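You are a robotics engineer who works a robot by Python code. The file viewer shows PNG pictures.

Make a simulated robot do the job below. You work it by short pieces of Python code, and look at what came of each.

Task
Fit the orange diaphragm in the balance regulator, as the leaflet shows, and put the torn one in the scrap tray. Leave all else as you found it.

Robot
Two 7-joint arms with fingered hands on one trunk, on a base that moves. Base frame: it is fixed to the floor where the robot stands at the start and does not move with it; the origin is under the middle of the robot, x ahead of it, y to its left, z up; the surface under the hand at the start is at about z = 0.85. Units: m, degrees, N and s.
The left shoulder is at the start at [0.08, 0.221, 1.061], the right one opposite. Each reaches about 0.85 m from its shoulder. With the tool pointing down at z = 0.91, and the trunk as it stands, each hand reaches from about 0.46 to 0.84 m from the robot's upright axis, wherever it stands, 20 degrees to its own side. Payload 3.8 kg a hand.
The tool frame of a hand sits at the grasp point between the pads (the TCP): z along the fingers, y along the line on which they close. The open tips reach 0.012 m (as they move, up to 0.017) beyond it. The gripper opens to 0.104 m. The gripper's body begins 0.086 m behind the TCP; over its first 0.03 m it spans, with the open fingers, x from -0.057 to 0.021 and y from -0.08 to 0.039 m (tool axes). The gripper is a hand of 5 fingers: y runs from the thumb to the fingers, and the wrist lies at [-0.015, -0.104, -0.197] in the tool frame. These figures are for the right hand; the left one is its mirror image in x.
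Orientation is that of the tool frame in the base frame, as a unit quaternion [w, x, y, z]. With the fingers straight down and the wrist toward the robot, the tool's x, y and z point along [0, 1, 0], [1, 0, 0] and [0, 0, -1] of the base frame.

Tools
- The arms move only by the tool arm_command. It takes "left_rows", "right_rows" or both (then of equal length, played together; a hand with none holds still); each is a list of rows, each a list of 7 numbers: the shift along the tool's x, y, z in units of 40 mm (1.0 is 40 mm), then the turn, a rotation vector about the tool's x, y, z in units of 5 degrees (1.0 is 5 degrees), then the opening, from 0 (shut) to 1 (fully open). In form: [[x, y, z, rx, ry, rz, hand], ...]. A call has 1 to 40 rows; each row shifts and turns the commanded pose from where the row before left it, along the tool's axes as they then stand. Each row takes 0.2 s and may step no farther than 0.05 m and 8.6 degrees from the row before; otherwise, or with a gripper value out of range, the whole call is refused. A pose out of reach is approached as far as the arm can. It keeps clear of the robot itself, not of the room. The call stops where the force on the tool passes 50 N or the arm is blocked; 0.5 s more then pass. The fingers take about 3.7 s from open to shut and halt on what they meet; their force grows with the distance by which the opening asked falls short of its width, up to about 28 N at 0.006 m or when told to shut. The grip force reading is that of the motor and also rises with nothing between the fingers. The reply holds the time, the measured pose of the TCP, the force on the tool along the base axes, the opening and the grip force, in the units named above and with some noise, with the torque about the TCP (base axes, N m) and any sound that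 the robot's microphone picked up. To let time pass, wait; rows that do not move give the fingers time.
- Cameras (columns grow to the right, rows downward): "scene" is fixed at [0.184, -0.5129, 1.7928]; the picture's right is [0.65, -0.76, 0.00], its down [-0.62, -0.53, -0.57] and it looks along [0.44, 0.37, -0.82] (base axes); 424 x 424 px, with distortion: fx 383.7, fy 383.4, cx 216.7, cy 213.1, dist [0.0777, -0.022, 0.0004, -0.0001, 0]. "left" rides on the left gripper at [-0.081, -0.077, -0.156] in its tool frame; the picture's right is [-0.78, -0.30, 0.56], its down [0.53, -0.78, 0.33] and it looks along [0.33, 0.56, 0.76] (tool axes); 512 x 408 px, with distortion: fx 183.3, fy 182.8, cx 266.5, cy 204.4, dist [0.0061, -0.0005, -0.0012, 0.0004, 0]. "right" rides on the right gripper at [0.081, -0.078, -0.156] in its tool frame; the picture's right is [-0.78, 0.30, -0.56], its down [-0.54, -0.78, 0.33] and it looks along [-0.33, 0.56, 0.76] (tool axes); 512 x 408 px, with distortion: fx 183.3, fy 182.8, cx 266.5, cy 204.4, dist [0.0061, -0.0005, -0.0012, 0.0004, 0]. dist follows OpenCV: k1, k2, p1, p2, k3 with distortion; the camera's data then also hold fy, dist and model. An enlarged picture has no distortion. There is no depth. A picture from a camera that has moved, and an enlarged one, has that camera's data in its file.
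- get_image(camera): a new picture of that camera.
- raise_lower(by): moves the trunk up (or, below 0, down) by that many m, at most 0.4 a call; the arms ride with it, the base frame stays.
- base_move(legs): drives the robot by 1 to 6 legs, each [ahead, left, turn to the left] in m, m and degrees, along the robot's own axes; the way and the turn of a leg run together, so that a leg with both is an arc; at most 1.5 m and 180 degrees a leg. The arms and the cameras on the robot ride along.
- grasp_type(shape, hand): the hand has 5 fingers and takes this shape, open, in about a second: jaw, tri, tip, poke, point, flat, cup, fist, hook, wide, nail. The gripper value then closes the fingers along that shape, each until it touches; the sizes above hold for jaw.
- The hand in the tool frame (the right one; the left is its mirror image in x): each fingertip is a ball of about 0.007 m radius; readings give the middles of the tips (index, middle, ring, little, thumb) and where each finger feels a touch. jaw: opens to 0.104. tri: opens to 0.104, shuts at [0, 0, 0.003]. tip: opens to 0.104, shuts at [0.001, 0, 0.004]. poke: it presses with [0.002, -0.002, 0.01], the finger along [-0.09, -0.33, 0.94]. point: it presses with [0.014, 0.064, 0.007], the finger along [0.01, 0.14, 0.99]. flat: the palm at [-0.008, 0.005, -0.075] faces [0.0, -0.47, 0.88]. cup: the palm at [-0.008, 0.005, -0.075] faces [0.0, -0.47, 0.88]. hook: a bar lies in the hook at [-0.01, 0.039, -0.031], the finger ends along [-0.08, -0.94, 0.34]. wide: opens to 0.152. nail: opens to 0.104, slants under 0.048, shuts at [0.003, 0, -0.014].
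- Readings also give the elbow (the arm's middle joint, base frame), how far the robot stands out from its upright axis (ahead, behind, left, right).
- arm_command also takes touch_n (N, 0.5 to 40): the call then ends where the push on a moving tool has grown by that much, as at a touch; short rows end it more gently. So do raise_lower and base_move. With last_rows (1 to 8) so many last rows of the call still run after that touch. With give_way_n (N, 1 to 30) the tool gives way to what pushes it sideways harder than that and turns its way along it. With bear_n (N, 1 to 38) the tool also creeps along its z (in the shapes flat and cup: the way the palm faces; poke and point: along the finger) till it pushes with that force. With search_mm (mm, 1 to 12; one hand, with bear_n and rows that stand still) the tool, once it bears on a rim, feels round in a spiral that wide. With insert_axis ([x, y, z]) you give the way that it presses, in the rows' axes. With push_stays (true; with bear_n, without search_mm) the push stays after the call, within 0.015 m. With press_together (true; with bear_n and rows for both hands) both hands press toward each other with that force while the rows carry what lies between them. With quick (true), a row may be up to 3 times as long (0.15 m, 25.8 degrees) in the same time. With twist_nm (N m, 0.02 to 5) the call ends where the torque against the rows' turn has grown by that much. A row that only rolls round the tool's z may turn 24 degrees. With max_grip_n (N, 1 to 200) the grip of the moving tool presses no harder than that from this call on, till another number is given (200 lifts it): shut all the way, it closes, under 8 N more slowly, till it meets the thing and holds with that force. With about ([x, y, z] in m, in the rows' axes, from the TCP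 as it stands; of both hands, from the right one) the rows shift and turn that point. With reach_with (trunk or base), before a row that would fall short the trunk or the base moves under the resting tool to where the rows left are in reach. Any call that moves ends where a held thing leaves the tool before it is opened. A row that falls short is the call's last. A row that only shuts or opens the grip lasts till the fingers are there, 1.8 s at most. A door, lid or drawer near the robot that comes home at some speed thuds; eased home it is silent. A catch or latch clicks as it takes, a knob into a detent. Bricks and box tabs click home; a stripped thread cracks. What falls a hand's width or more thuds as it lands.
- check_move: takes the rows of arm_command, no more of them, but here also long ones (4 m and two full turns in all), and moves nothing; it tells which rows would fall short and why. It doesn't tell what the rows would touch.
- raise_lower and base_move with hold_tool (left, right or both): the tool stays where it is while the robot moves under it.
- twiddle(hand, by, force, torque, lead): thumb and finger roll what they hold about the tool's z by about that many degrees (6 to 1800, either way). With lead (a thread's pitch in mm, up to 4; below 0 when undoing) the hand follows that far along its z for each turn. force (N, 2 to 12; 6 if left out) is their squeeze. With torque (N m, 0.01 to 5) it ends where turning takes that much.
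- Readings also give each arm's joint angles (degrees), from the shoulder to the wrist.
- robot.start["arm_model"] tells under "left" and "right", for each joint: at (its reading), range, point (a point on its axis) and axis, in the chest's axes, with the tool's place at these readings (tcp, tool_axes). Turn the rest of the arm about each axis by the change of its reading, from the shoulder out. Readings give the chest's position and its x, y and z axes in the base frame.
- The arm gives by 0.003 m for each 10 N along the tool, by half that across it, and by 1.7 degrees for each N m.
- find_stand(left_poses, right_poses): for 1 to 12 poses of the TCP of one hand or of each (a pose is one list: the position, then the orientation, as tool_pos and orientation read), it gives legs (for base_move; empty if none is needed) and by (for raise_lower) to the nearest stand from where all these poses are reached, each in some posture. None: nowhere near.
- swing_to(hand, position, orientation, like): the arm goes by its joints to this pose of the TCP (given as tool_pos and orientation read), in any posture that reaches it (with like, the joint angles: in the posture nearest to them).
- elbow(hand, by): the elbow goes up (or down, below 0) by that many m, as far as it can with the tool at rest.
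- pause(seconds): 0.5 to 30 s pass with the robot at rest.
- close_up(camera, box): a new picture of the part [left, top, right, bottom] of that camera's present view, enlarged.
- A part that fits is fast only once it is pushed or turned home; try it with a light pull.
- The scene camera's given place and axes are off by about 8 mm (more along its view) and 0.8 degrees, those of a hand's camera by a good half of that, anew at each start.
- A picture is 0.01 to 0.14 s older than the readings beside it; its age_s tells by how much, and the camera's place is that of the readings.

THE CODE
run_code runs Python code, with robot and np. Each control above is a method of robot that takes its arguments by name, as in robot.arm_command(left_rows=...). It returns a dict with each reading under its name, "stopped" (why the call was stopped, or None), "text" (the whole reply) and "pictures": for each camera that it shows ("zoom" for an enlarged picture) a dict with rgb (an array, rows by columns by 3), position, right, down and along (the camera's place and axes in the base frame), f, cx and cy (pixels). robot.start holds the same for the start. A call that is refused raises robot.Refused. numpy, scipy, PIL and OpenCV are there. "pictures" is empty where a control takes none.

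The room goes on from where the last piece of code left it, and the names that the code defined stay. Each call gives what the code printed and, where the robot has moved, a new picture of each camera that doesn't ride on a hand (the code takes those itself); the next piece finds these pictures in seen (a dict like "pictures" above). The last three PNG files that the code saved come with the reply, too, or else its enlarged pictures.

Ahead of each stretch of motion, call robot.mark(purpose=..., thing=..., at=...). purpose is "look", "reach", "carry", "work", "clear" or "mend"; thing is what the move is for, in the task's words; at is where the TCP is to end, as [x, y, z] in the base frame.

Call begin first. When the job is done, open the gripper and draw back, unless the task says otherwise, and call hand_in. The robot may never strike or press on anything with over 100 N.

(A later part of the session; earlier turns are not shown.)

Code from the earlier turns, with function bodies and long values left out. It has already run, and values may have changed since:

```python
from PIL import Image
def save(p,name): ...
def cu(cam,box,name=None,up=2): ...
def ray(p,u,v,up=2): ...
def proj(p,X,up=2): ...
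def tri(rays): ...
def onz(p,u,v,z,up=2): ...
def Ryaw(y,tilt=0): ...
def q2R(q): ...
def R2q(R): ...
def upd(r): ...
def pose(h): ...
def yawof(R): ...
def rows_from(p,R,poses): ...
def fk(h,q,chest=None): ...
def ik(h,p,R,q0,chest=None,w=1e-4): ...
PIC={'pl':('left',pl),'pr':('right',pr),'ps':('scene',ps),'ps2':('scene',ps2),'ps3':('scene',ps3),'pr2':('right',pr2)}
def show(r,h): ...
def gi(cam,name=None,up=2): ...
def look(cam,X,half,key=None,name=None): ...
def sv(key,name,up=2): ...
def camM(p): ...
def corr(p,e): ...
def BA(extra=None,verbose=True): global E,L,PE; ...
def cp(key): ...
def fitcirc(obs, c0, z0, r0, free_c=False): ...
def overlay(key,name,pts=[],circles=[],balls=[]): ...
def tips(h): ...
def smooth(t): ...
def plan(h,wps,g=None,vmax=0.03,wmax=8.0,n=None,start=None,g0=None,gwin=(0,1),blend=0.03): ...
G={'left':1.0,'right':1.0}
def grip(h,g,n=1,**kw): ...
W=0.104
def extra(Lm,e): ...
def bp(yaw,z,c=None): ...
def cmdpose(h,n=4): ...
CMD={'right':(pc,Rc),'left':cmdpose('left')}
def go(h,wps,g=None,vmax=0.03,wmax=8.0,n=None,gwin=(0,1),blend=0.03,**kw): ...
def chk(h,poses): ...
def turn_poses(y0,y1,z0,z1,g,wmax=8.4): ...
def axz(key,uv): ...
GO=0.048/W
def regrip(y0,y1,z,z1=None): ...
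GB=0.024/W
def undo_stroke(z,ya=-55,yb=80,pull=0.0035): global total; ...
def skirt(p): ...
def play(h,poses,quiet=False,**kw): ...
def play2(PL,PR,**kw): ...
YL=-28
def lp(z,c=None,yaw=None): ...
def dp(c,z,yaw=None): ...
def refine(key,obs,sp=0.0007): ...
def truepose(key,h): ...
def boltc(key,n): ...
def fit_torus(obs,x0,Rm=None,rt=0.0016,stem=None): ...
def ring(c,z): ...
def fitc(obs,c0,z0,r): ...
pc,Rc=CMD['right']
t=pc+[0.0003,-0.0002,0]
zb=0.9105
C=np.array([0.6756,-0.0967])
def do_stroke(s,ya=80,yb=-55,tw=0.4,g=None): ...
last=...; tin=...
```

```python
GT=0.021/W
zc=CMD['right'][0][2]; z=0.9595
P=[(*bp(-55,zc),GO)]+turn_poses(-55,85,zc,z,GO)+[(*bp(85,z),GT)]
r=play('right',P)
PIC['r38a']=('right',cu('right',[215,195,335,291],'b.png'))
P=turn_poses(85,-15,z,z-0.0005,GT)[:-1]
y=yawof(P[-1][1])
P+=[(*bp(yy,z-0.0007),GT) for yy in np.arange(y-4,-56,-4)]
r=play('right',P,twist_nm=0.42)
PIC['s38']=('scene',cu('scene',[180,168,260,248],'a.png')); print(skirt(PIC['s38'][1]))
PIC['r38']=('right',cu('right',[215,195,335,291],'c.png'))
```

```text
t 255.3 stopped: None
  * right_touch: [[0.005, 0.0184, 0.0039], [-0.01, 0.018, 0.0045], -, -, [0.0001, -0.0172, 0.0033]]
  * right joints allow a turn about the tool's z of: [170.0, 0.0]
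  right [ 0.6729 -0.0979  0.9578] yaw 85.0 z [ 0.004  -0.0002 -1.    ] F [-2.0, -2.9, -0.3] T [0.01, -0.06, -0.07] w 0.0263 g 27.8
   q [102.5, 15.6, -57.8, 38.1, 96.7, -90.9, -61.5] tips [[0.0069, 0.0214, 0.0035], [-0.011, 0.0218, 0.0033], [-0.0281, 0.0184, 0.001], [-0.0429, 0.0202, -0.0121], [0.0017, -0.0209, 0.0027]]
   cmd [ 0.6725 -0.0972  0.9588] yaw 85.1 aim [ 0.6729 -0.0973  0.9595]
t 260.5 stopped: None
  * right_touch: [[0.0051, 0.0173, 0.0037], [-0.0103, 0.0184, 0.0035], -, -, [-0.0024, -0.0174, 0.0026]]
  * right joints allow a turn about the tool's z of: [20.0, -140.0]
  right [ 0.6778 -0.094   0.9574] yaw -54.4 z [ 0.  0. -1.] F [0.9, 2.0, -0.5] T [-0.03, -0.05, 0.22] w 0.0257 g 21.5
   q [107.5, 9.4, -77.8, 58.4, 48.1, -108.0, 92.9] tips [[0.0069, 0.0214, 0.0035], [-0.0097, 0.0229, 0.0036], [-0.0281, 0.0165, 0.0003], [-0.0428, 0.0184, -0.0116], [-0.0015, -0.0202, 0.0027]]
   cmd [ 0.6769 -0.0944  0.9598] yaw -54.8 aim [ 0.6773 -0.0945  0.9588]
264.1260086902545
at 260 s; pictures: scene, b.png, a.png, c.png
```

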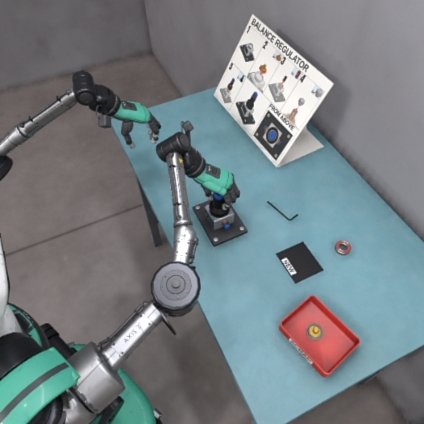

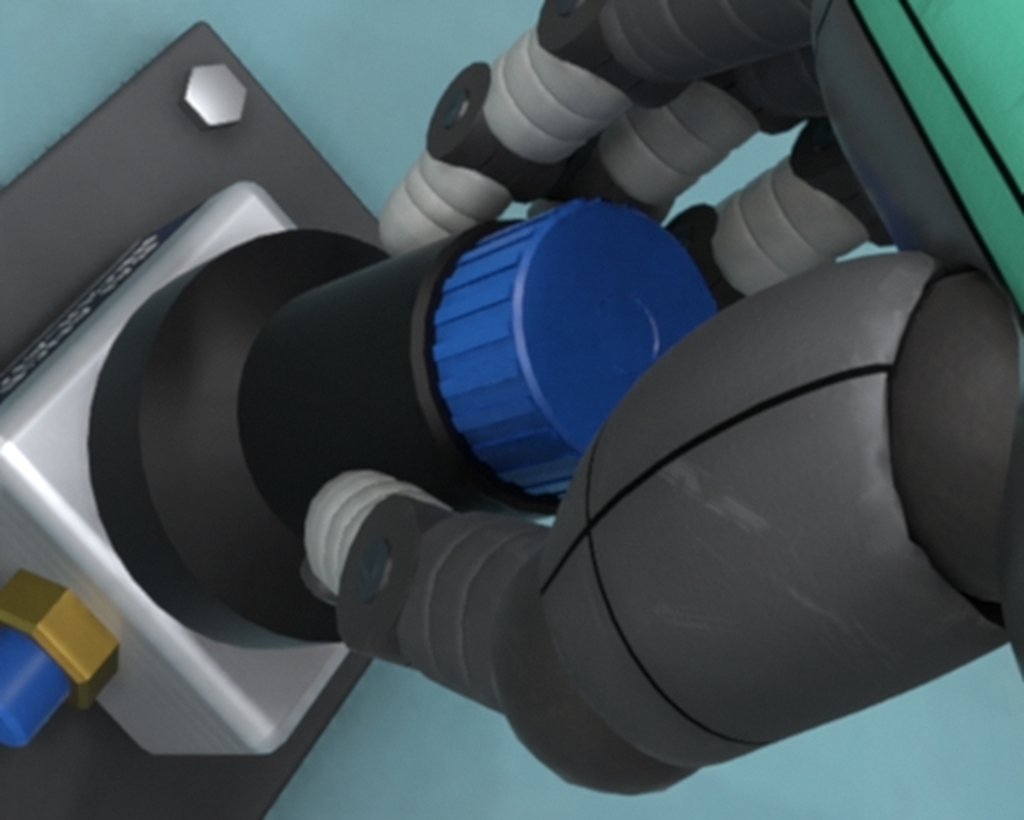

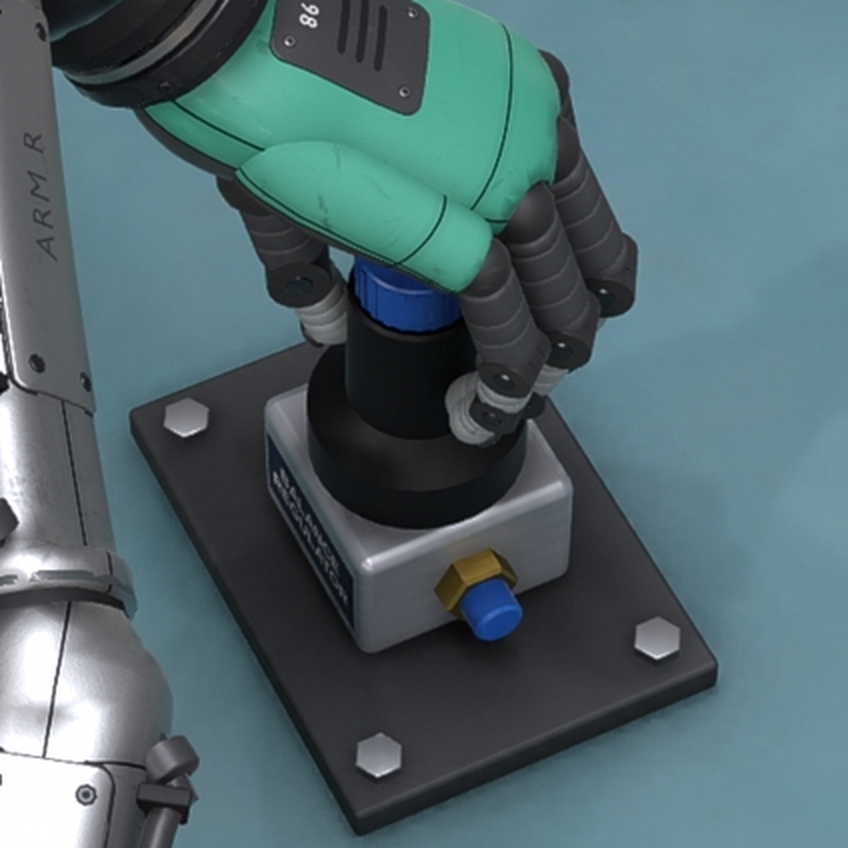

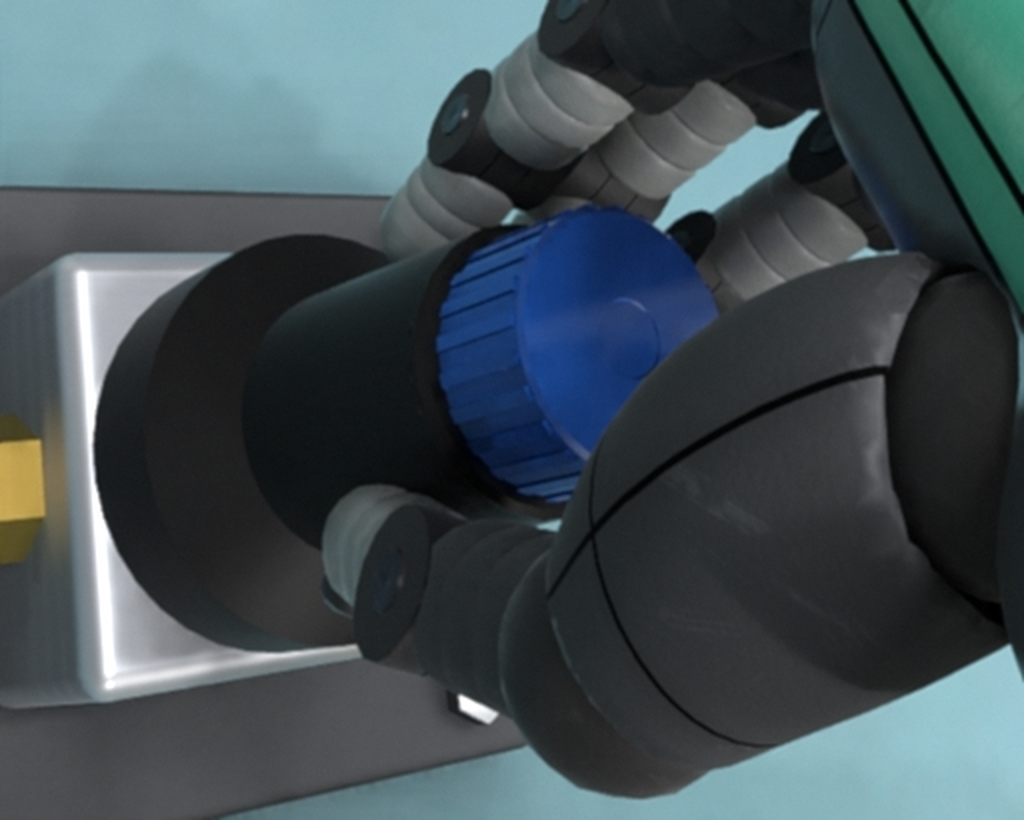

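```python
P=[(*bp(yy,0.9588),GT) for yy in np.arange(-57,-72,-2.0)]
chk('right',P)
r=play('right',P,twist_nm=0.25)
PIC['s39']=('scene',cu('scene',[180,168,260,248],'a.png')); print(skirt(PIC['s39'][1]))
PIC['r39']=('right',cu('right',[215,195,335,291],'c.png'))
```

```text
every row is in reach
t 262.5 stopped: None
  * right_touch: [[0.0063, 0.0169, 0.0036], [-0.01, 0.0187, 0.0033], -, -, [-0.001, -0.0166, 0.003]]
  * right joints allow a turn about the tool's z of: [10.0, -160.0]
  right [ 0.6789 -0.0953  0.9581] yaw -70.5 z [ 0.0003 -0.002  -1.    ] F [3.1, 0.8, -0.8] T [-0.01, -0.02, 0.39] w 0.026 g 23.1
   q [108.5, 0.5, -77.3, 42.8, 46.3, -113.0, 101.0] tips [[0.0067, 0.02, 0.0037], [-0.0097, 0.0229, 0.0036], [-0.0281, 0.0165, 0.0003], [-0.0428, 0.0184, -0.0116], [-0.0001, -0.0209, 0.0029]]
   cmd [ 0.6778 -0.0954  0.9589] yaw -71.0 aim [ 0.6778 -0.0951  0.9588]
264.2360487491982
at 262 s; pictures: scene, a.png, c.png
```

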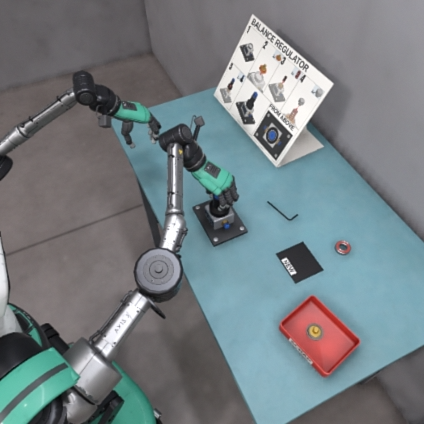

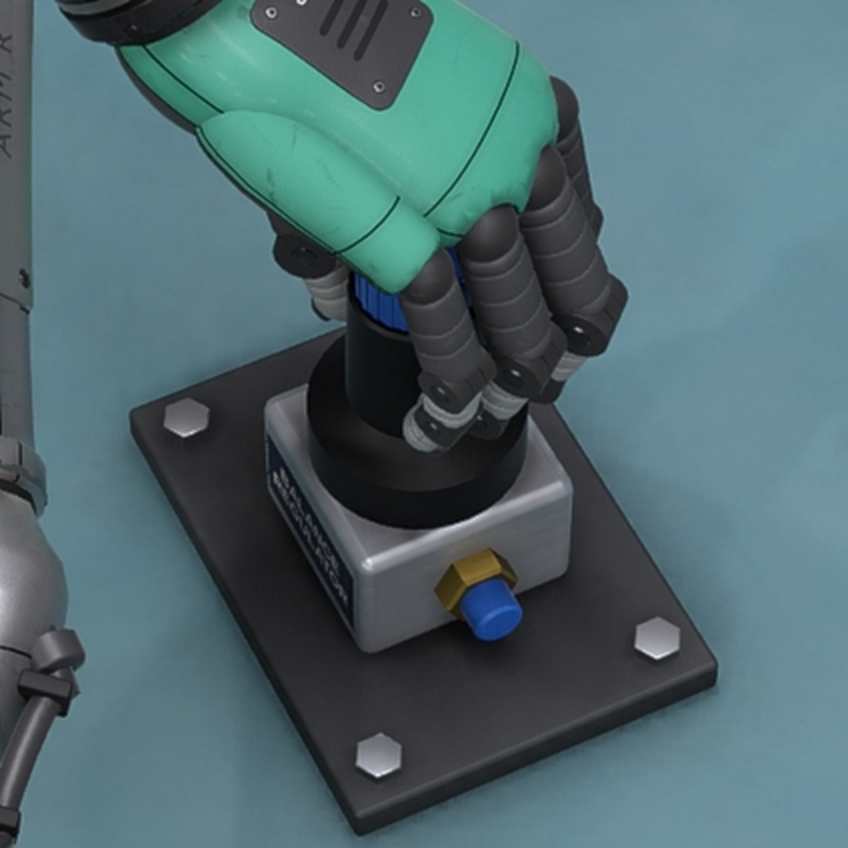

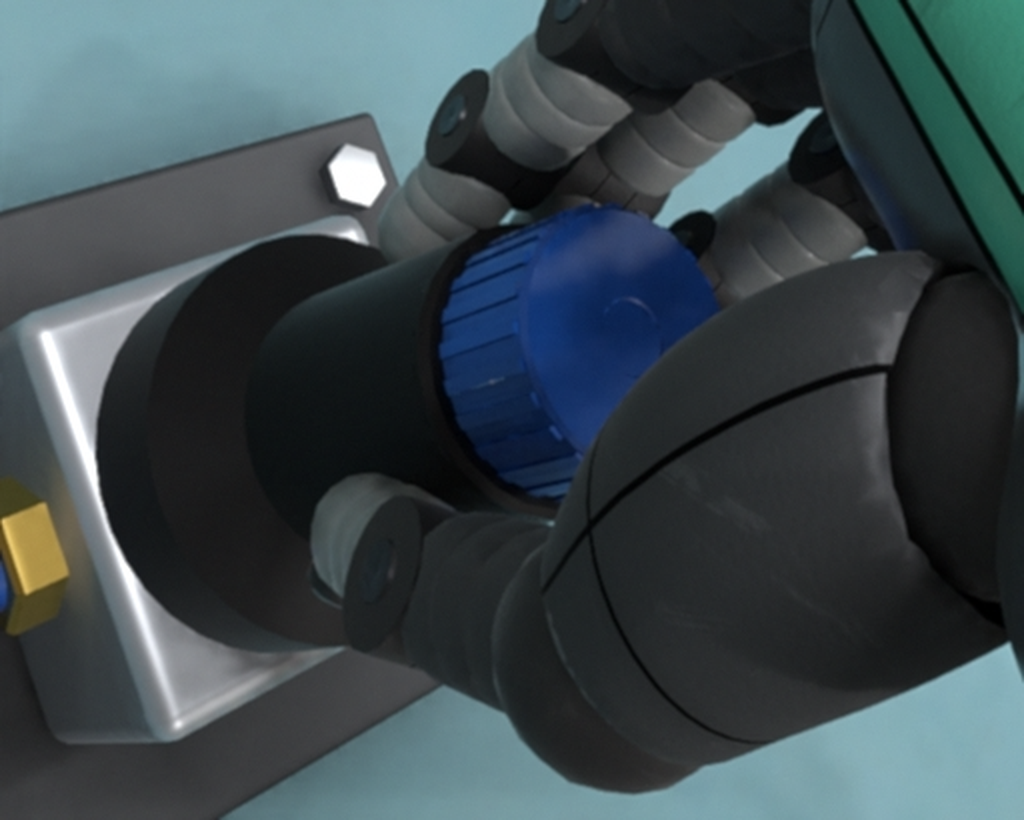

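```python
PIC['s39k']=('scene',cu('scene',[184,160,254,230]))
P=[(*bp(yy,0.9588),GT) for yy in np.linspace(-72.4,-78,5)]
chk('right',P)
r=play('right',P,twist_nm=0.15)
PIC['s40']=('scene',cu('scene',[180,168,260,248])); print(skirt(PIC['s40'][1]))
PIC['r40']=('right',cu('right',[215,195,335,291],'c.png'))
def crop(k,box,s): 
    im=Image.fromarray(PIC[k][1]['rgb']).crop(box); return np.array(im.resize((im.width*s,im.height*s),Image.LANCZOS))
Image.fromarray(np.clip(np.hstack([crop(k,(205,90,325,265),3) for k in ['r38a','r38','r39','r40']])*1.6,0,255).astype(np.uint8)).save('a.png')
```

```text
every row is in reach
t 264.1 stopped: None
  * right_touch: [[0.0058, 0.017, 0.0046], [-0.0085, 0.0191, 0.0045], -, -, [0.0001, -0.0168, 0.0036]]
  * right joints allow a turn about the tool's z of: [0.0, -160.0]
  right [ 0.6793 -0.0952  0.958 ] yaw -77.0 z [ 0.0022 -0.0018 -1.    ] F [3.4, 2.6, -0.4] T [0.03, -0.02, 0.5] w 0.0256 g 21.4
   q [111.1, -4.7, -82.6, 32.2, 51.5, -112.2, 103.9] tips [[0.0081, 0.0203, 0.0037], [-0.0114, 0.0234, 0.0034], [-0.0281, 0.0165, 0.0003], [-0.0428, 0.0184, -0.0116], [-0.0001, -0.0209, 0.0029]]
   cmd [ 0.6778 -0.0953  0.9586] yaw -78.0 aim [ 0.678  -0.0954  0.9588]
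264.0531858873091
at 264 s; pictures: scene, c.png, a.png
```

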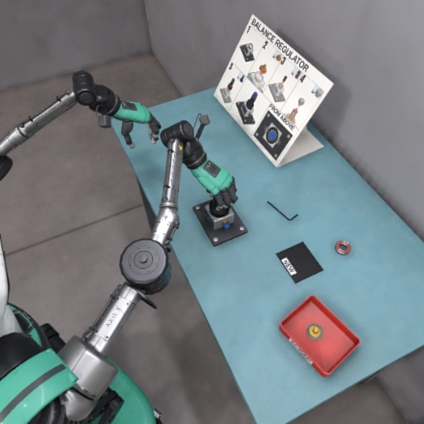

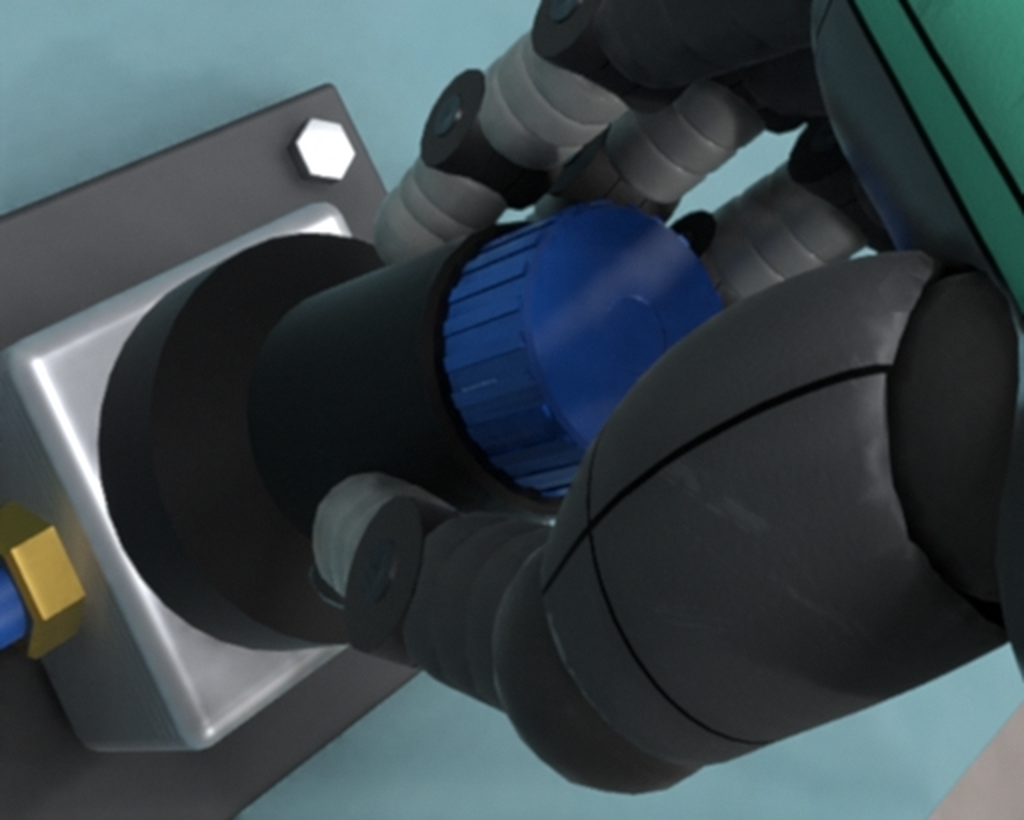

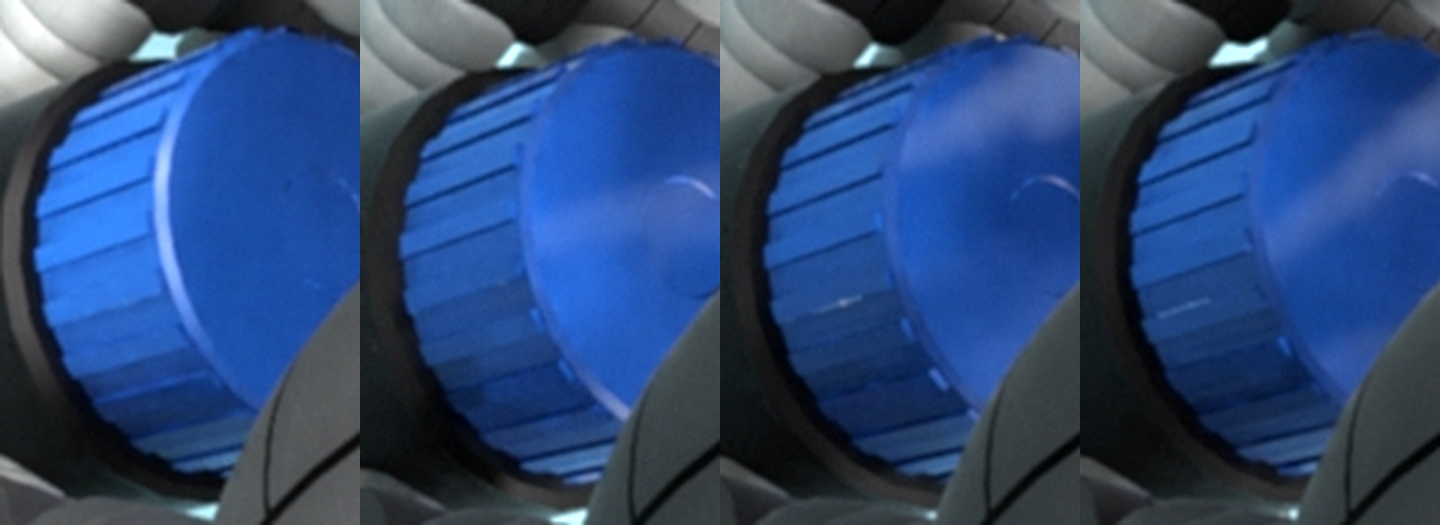

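```python
END=np.array([0.56,-0.29,1.07])
robot.mark(purpose='clear',thing='balance regulator',at=END.tolist())
pc,Rc=CMD['right']
P=[(pc,Rc,0.06/W)]+plan('right',[bp(-55,1.03),(END,Ryaw(0))],vmax=0.022,wmax=7,blend=0.02,start=CMD['right'],g0=0.06/W,g=1.0,gwin=(0.15,1))
chk('right',P)
CMD['left']=cmdpose('left')
PL=plan('left',[(np.array([0.61,0.22,1.04]),Ryaw(YL))],g=1.0,n=12,start=CMD['left'])
PL=[(*CMD['left'],G['left'])]+PL
r=play2(PL,P)
PIC['s41']=('scene',cu('scene',[180,168,260,248])); print(skirt(PIC['s41'][1]))
Image.fromarray(np.hstack([crop(k,(120,80,300,340),4) for k in ['s_reg2','s41']])).save('a.png')
look('right',[*C,0.92],80,'r41','b.png')
cu('scene',[255,190,385,385],'c.png');
```

```text
every row is in reach
t 268.9 stopped: None
  * left joints allow a turn about the tool's z of: [80.0, -140.0]
  * right joints allow a turn about the tool's z of: [120.0, -110.0]
  left [0.6092 0.22   1.0397] yaw -28.0 z [ 0.  0. -1.] F [-0.2, 0.2, -0.9] T [-0.01, 0.01, 0.04] w 0.1032 g 0.1
   q [97.7, 49.0, -51.2, 89.7, 78.9, -87.3, 8.1] tips [[-0.0068, 0.0543, 0.0037], [0.0106, 0.0581, 0.0043], [0.0278, 0.0599, 0.0], [0.0429, 0.0553, -0.0186], [0.0005, -0.0597, 0.002]]
  right [ 0.5594 -0.2911  1.0703] yaw 0.1 z [ 0.0057  0.     -1.    ] F [0.4, -1.1, 0.2] T [0.04, -0.01, 0.01] w 0.0978 g 0.0
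   q [117.0, 64.9, -71.1, 102.3, 79.4, -88.9, 35.8] tips [[0.0056, 0.0579, 0.0032], [-0.0113, 0.0591, 0.0039], [-0.0278, 0.06, -0.0006], [-0.0421, 0.0532, -0.0177], [0.0, -0.0606, 0.0006]]
cmd [0.6101 0.22   1.04  ] [ 0.5607 -0.2903  1.0703]
255.99074074074073
at 271 s; pictures: scene, a.png, b.png, c.png
```

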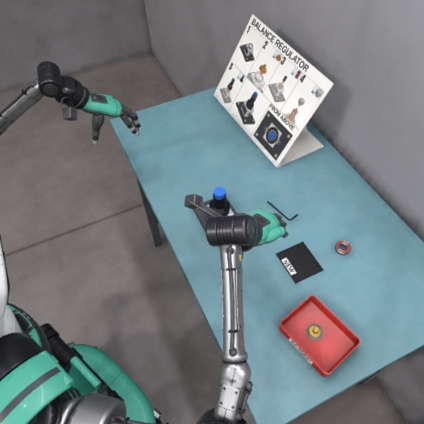

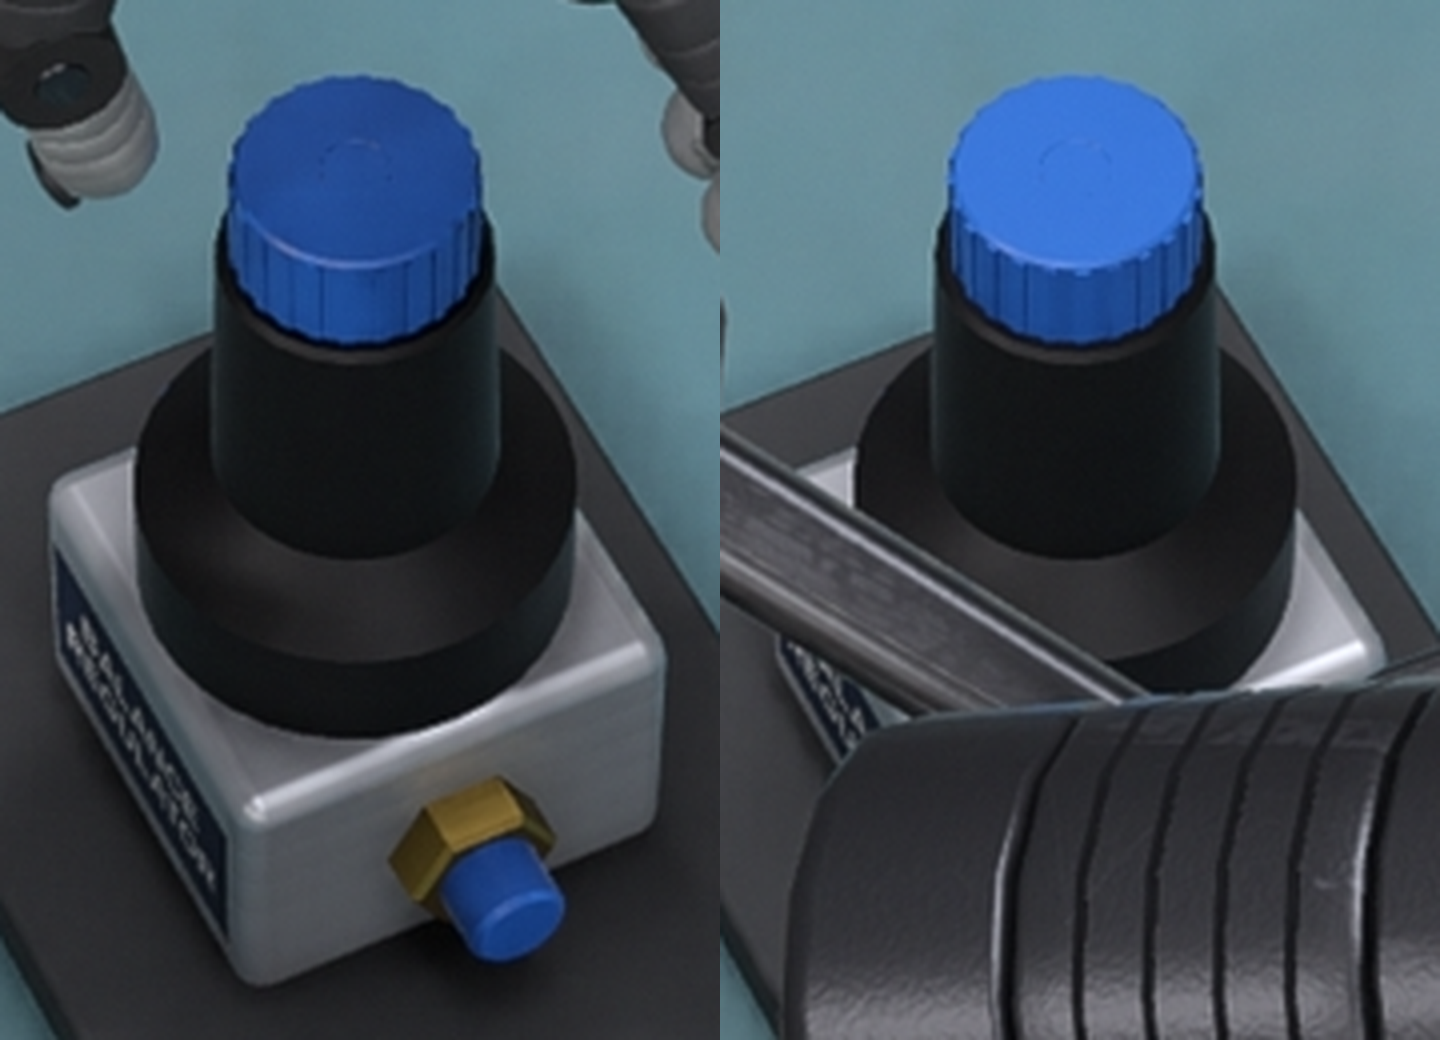

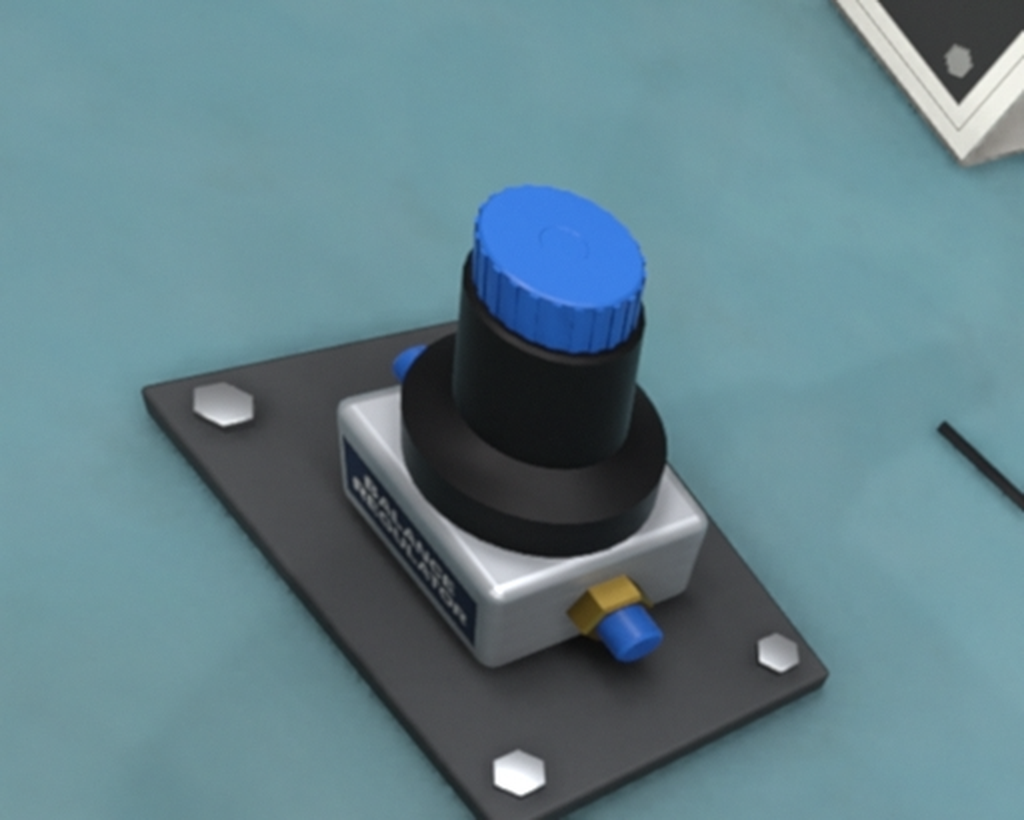

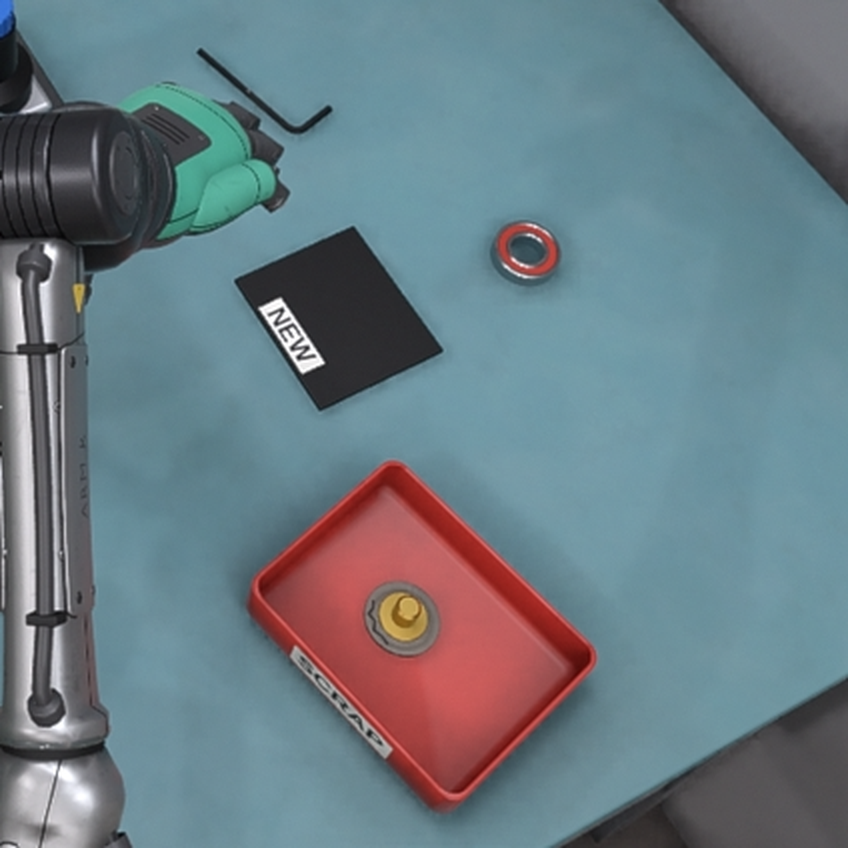

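Request:
hand_in()

```text
Handed in.
```

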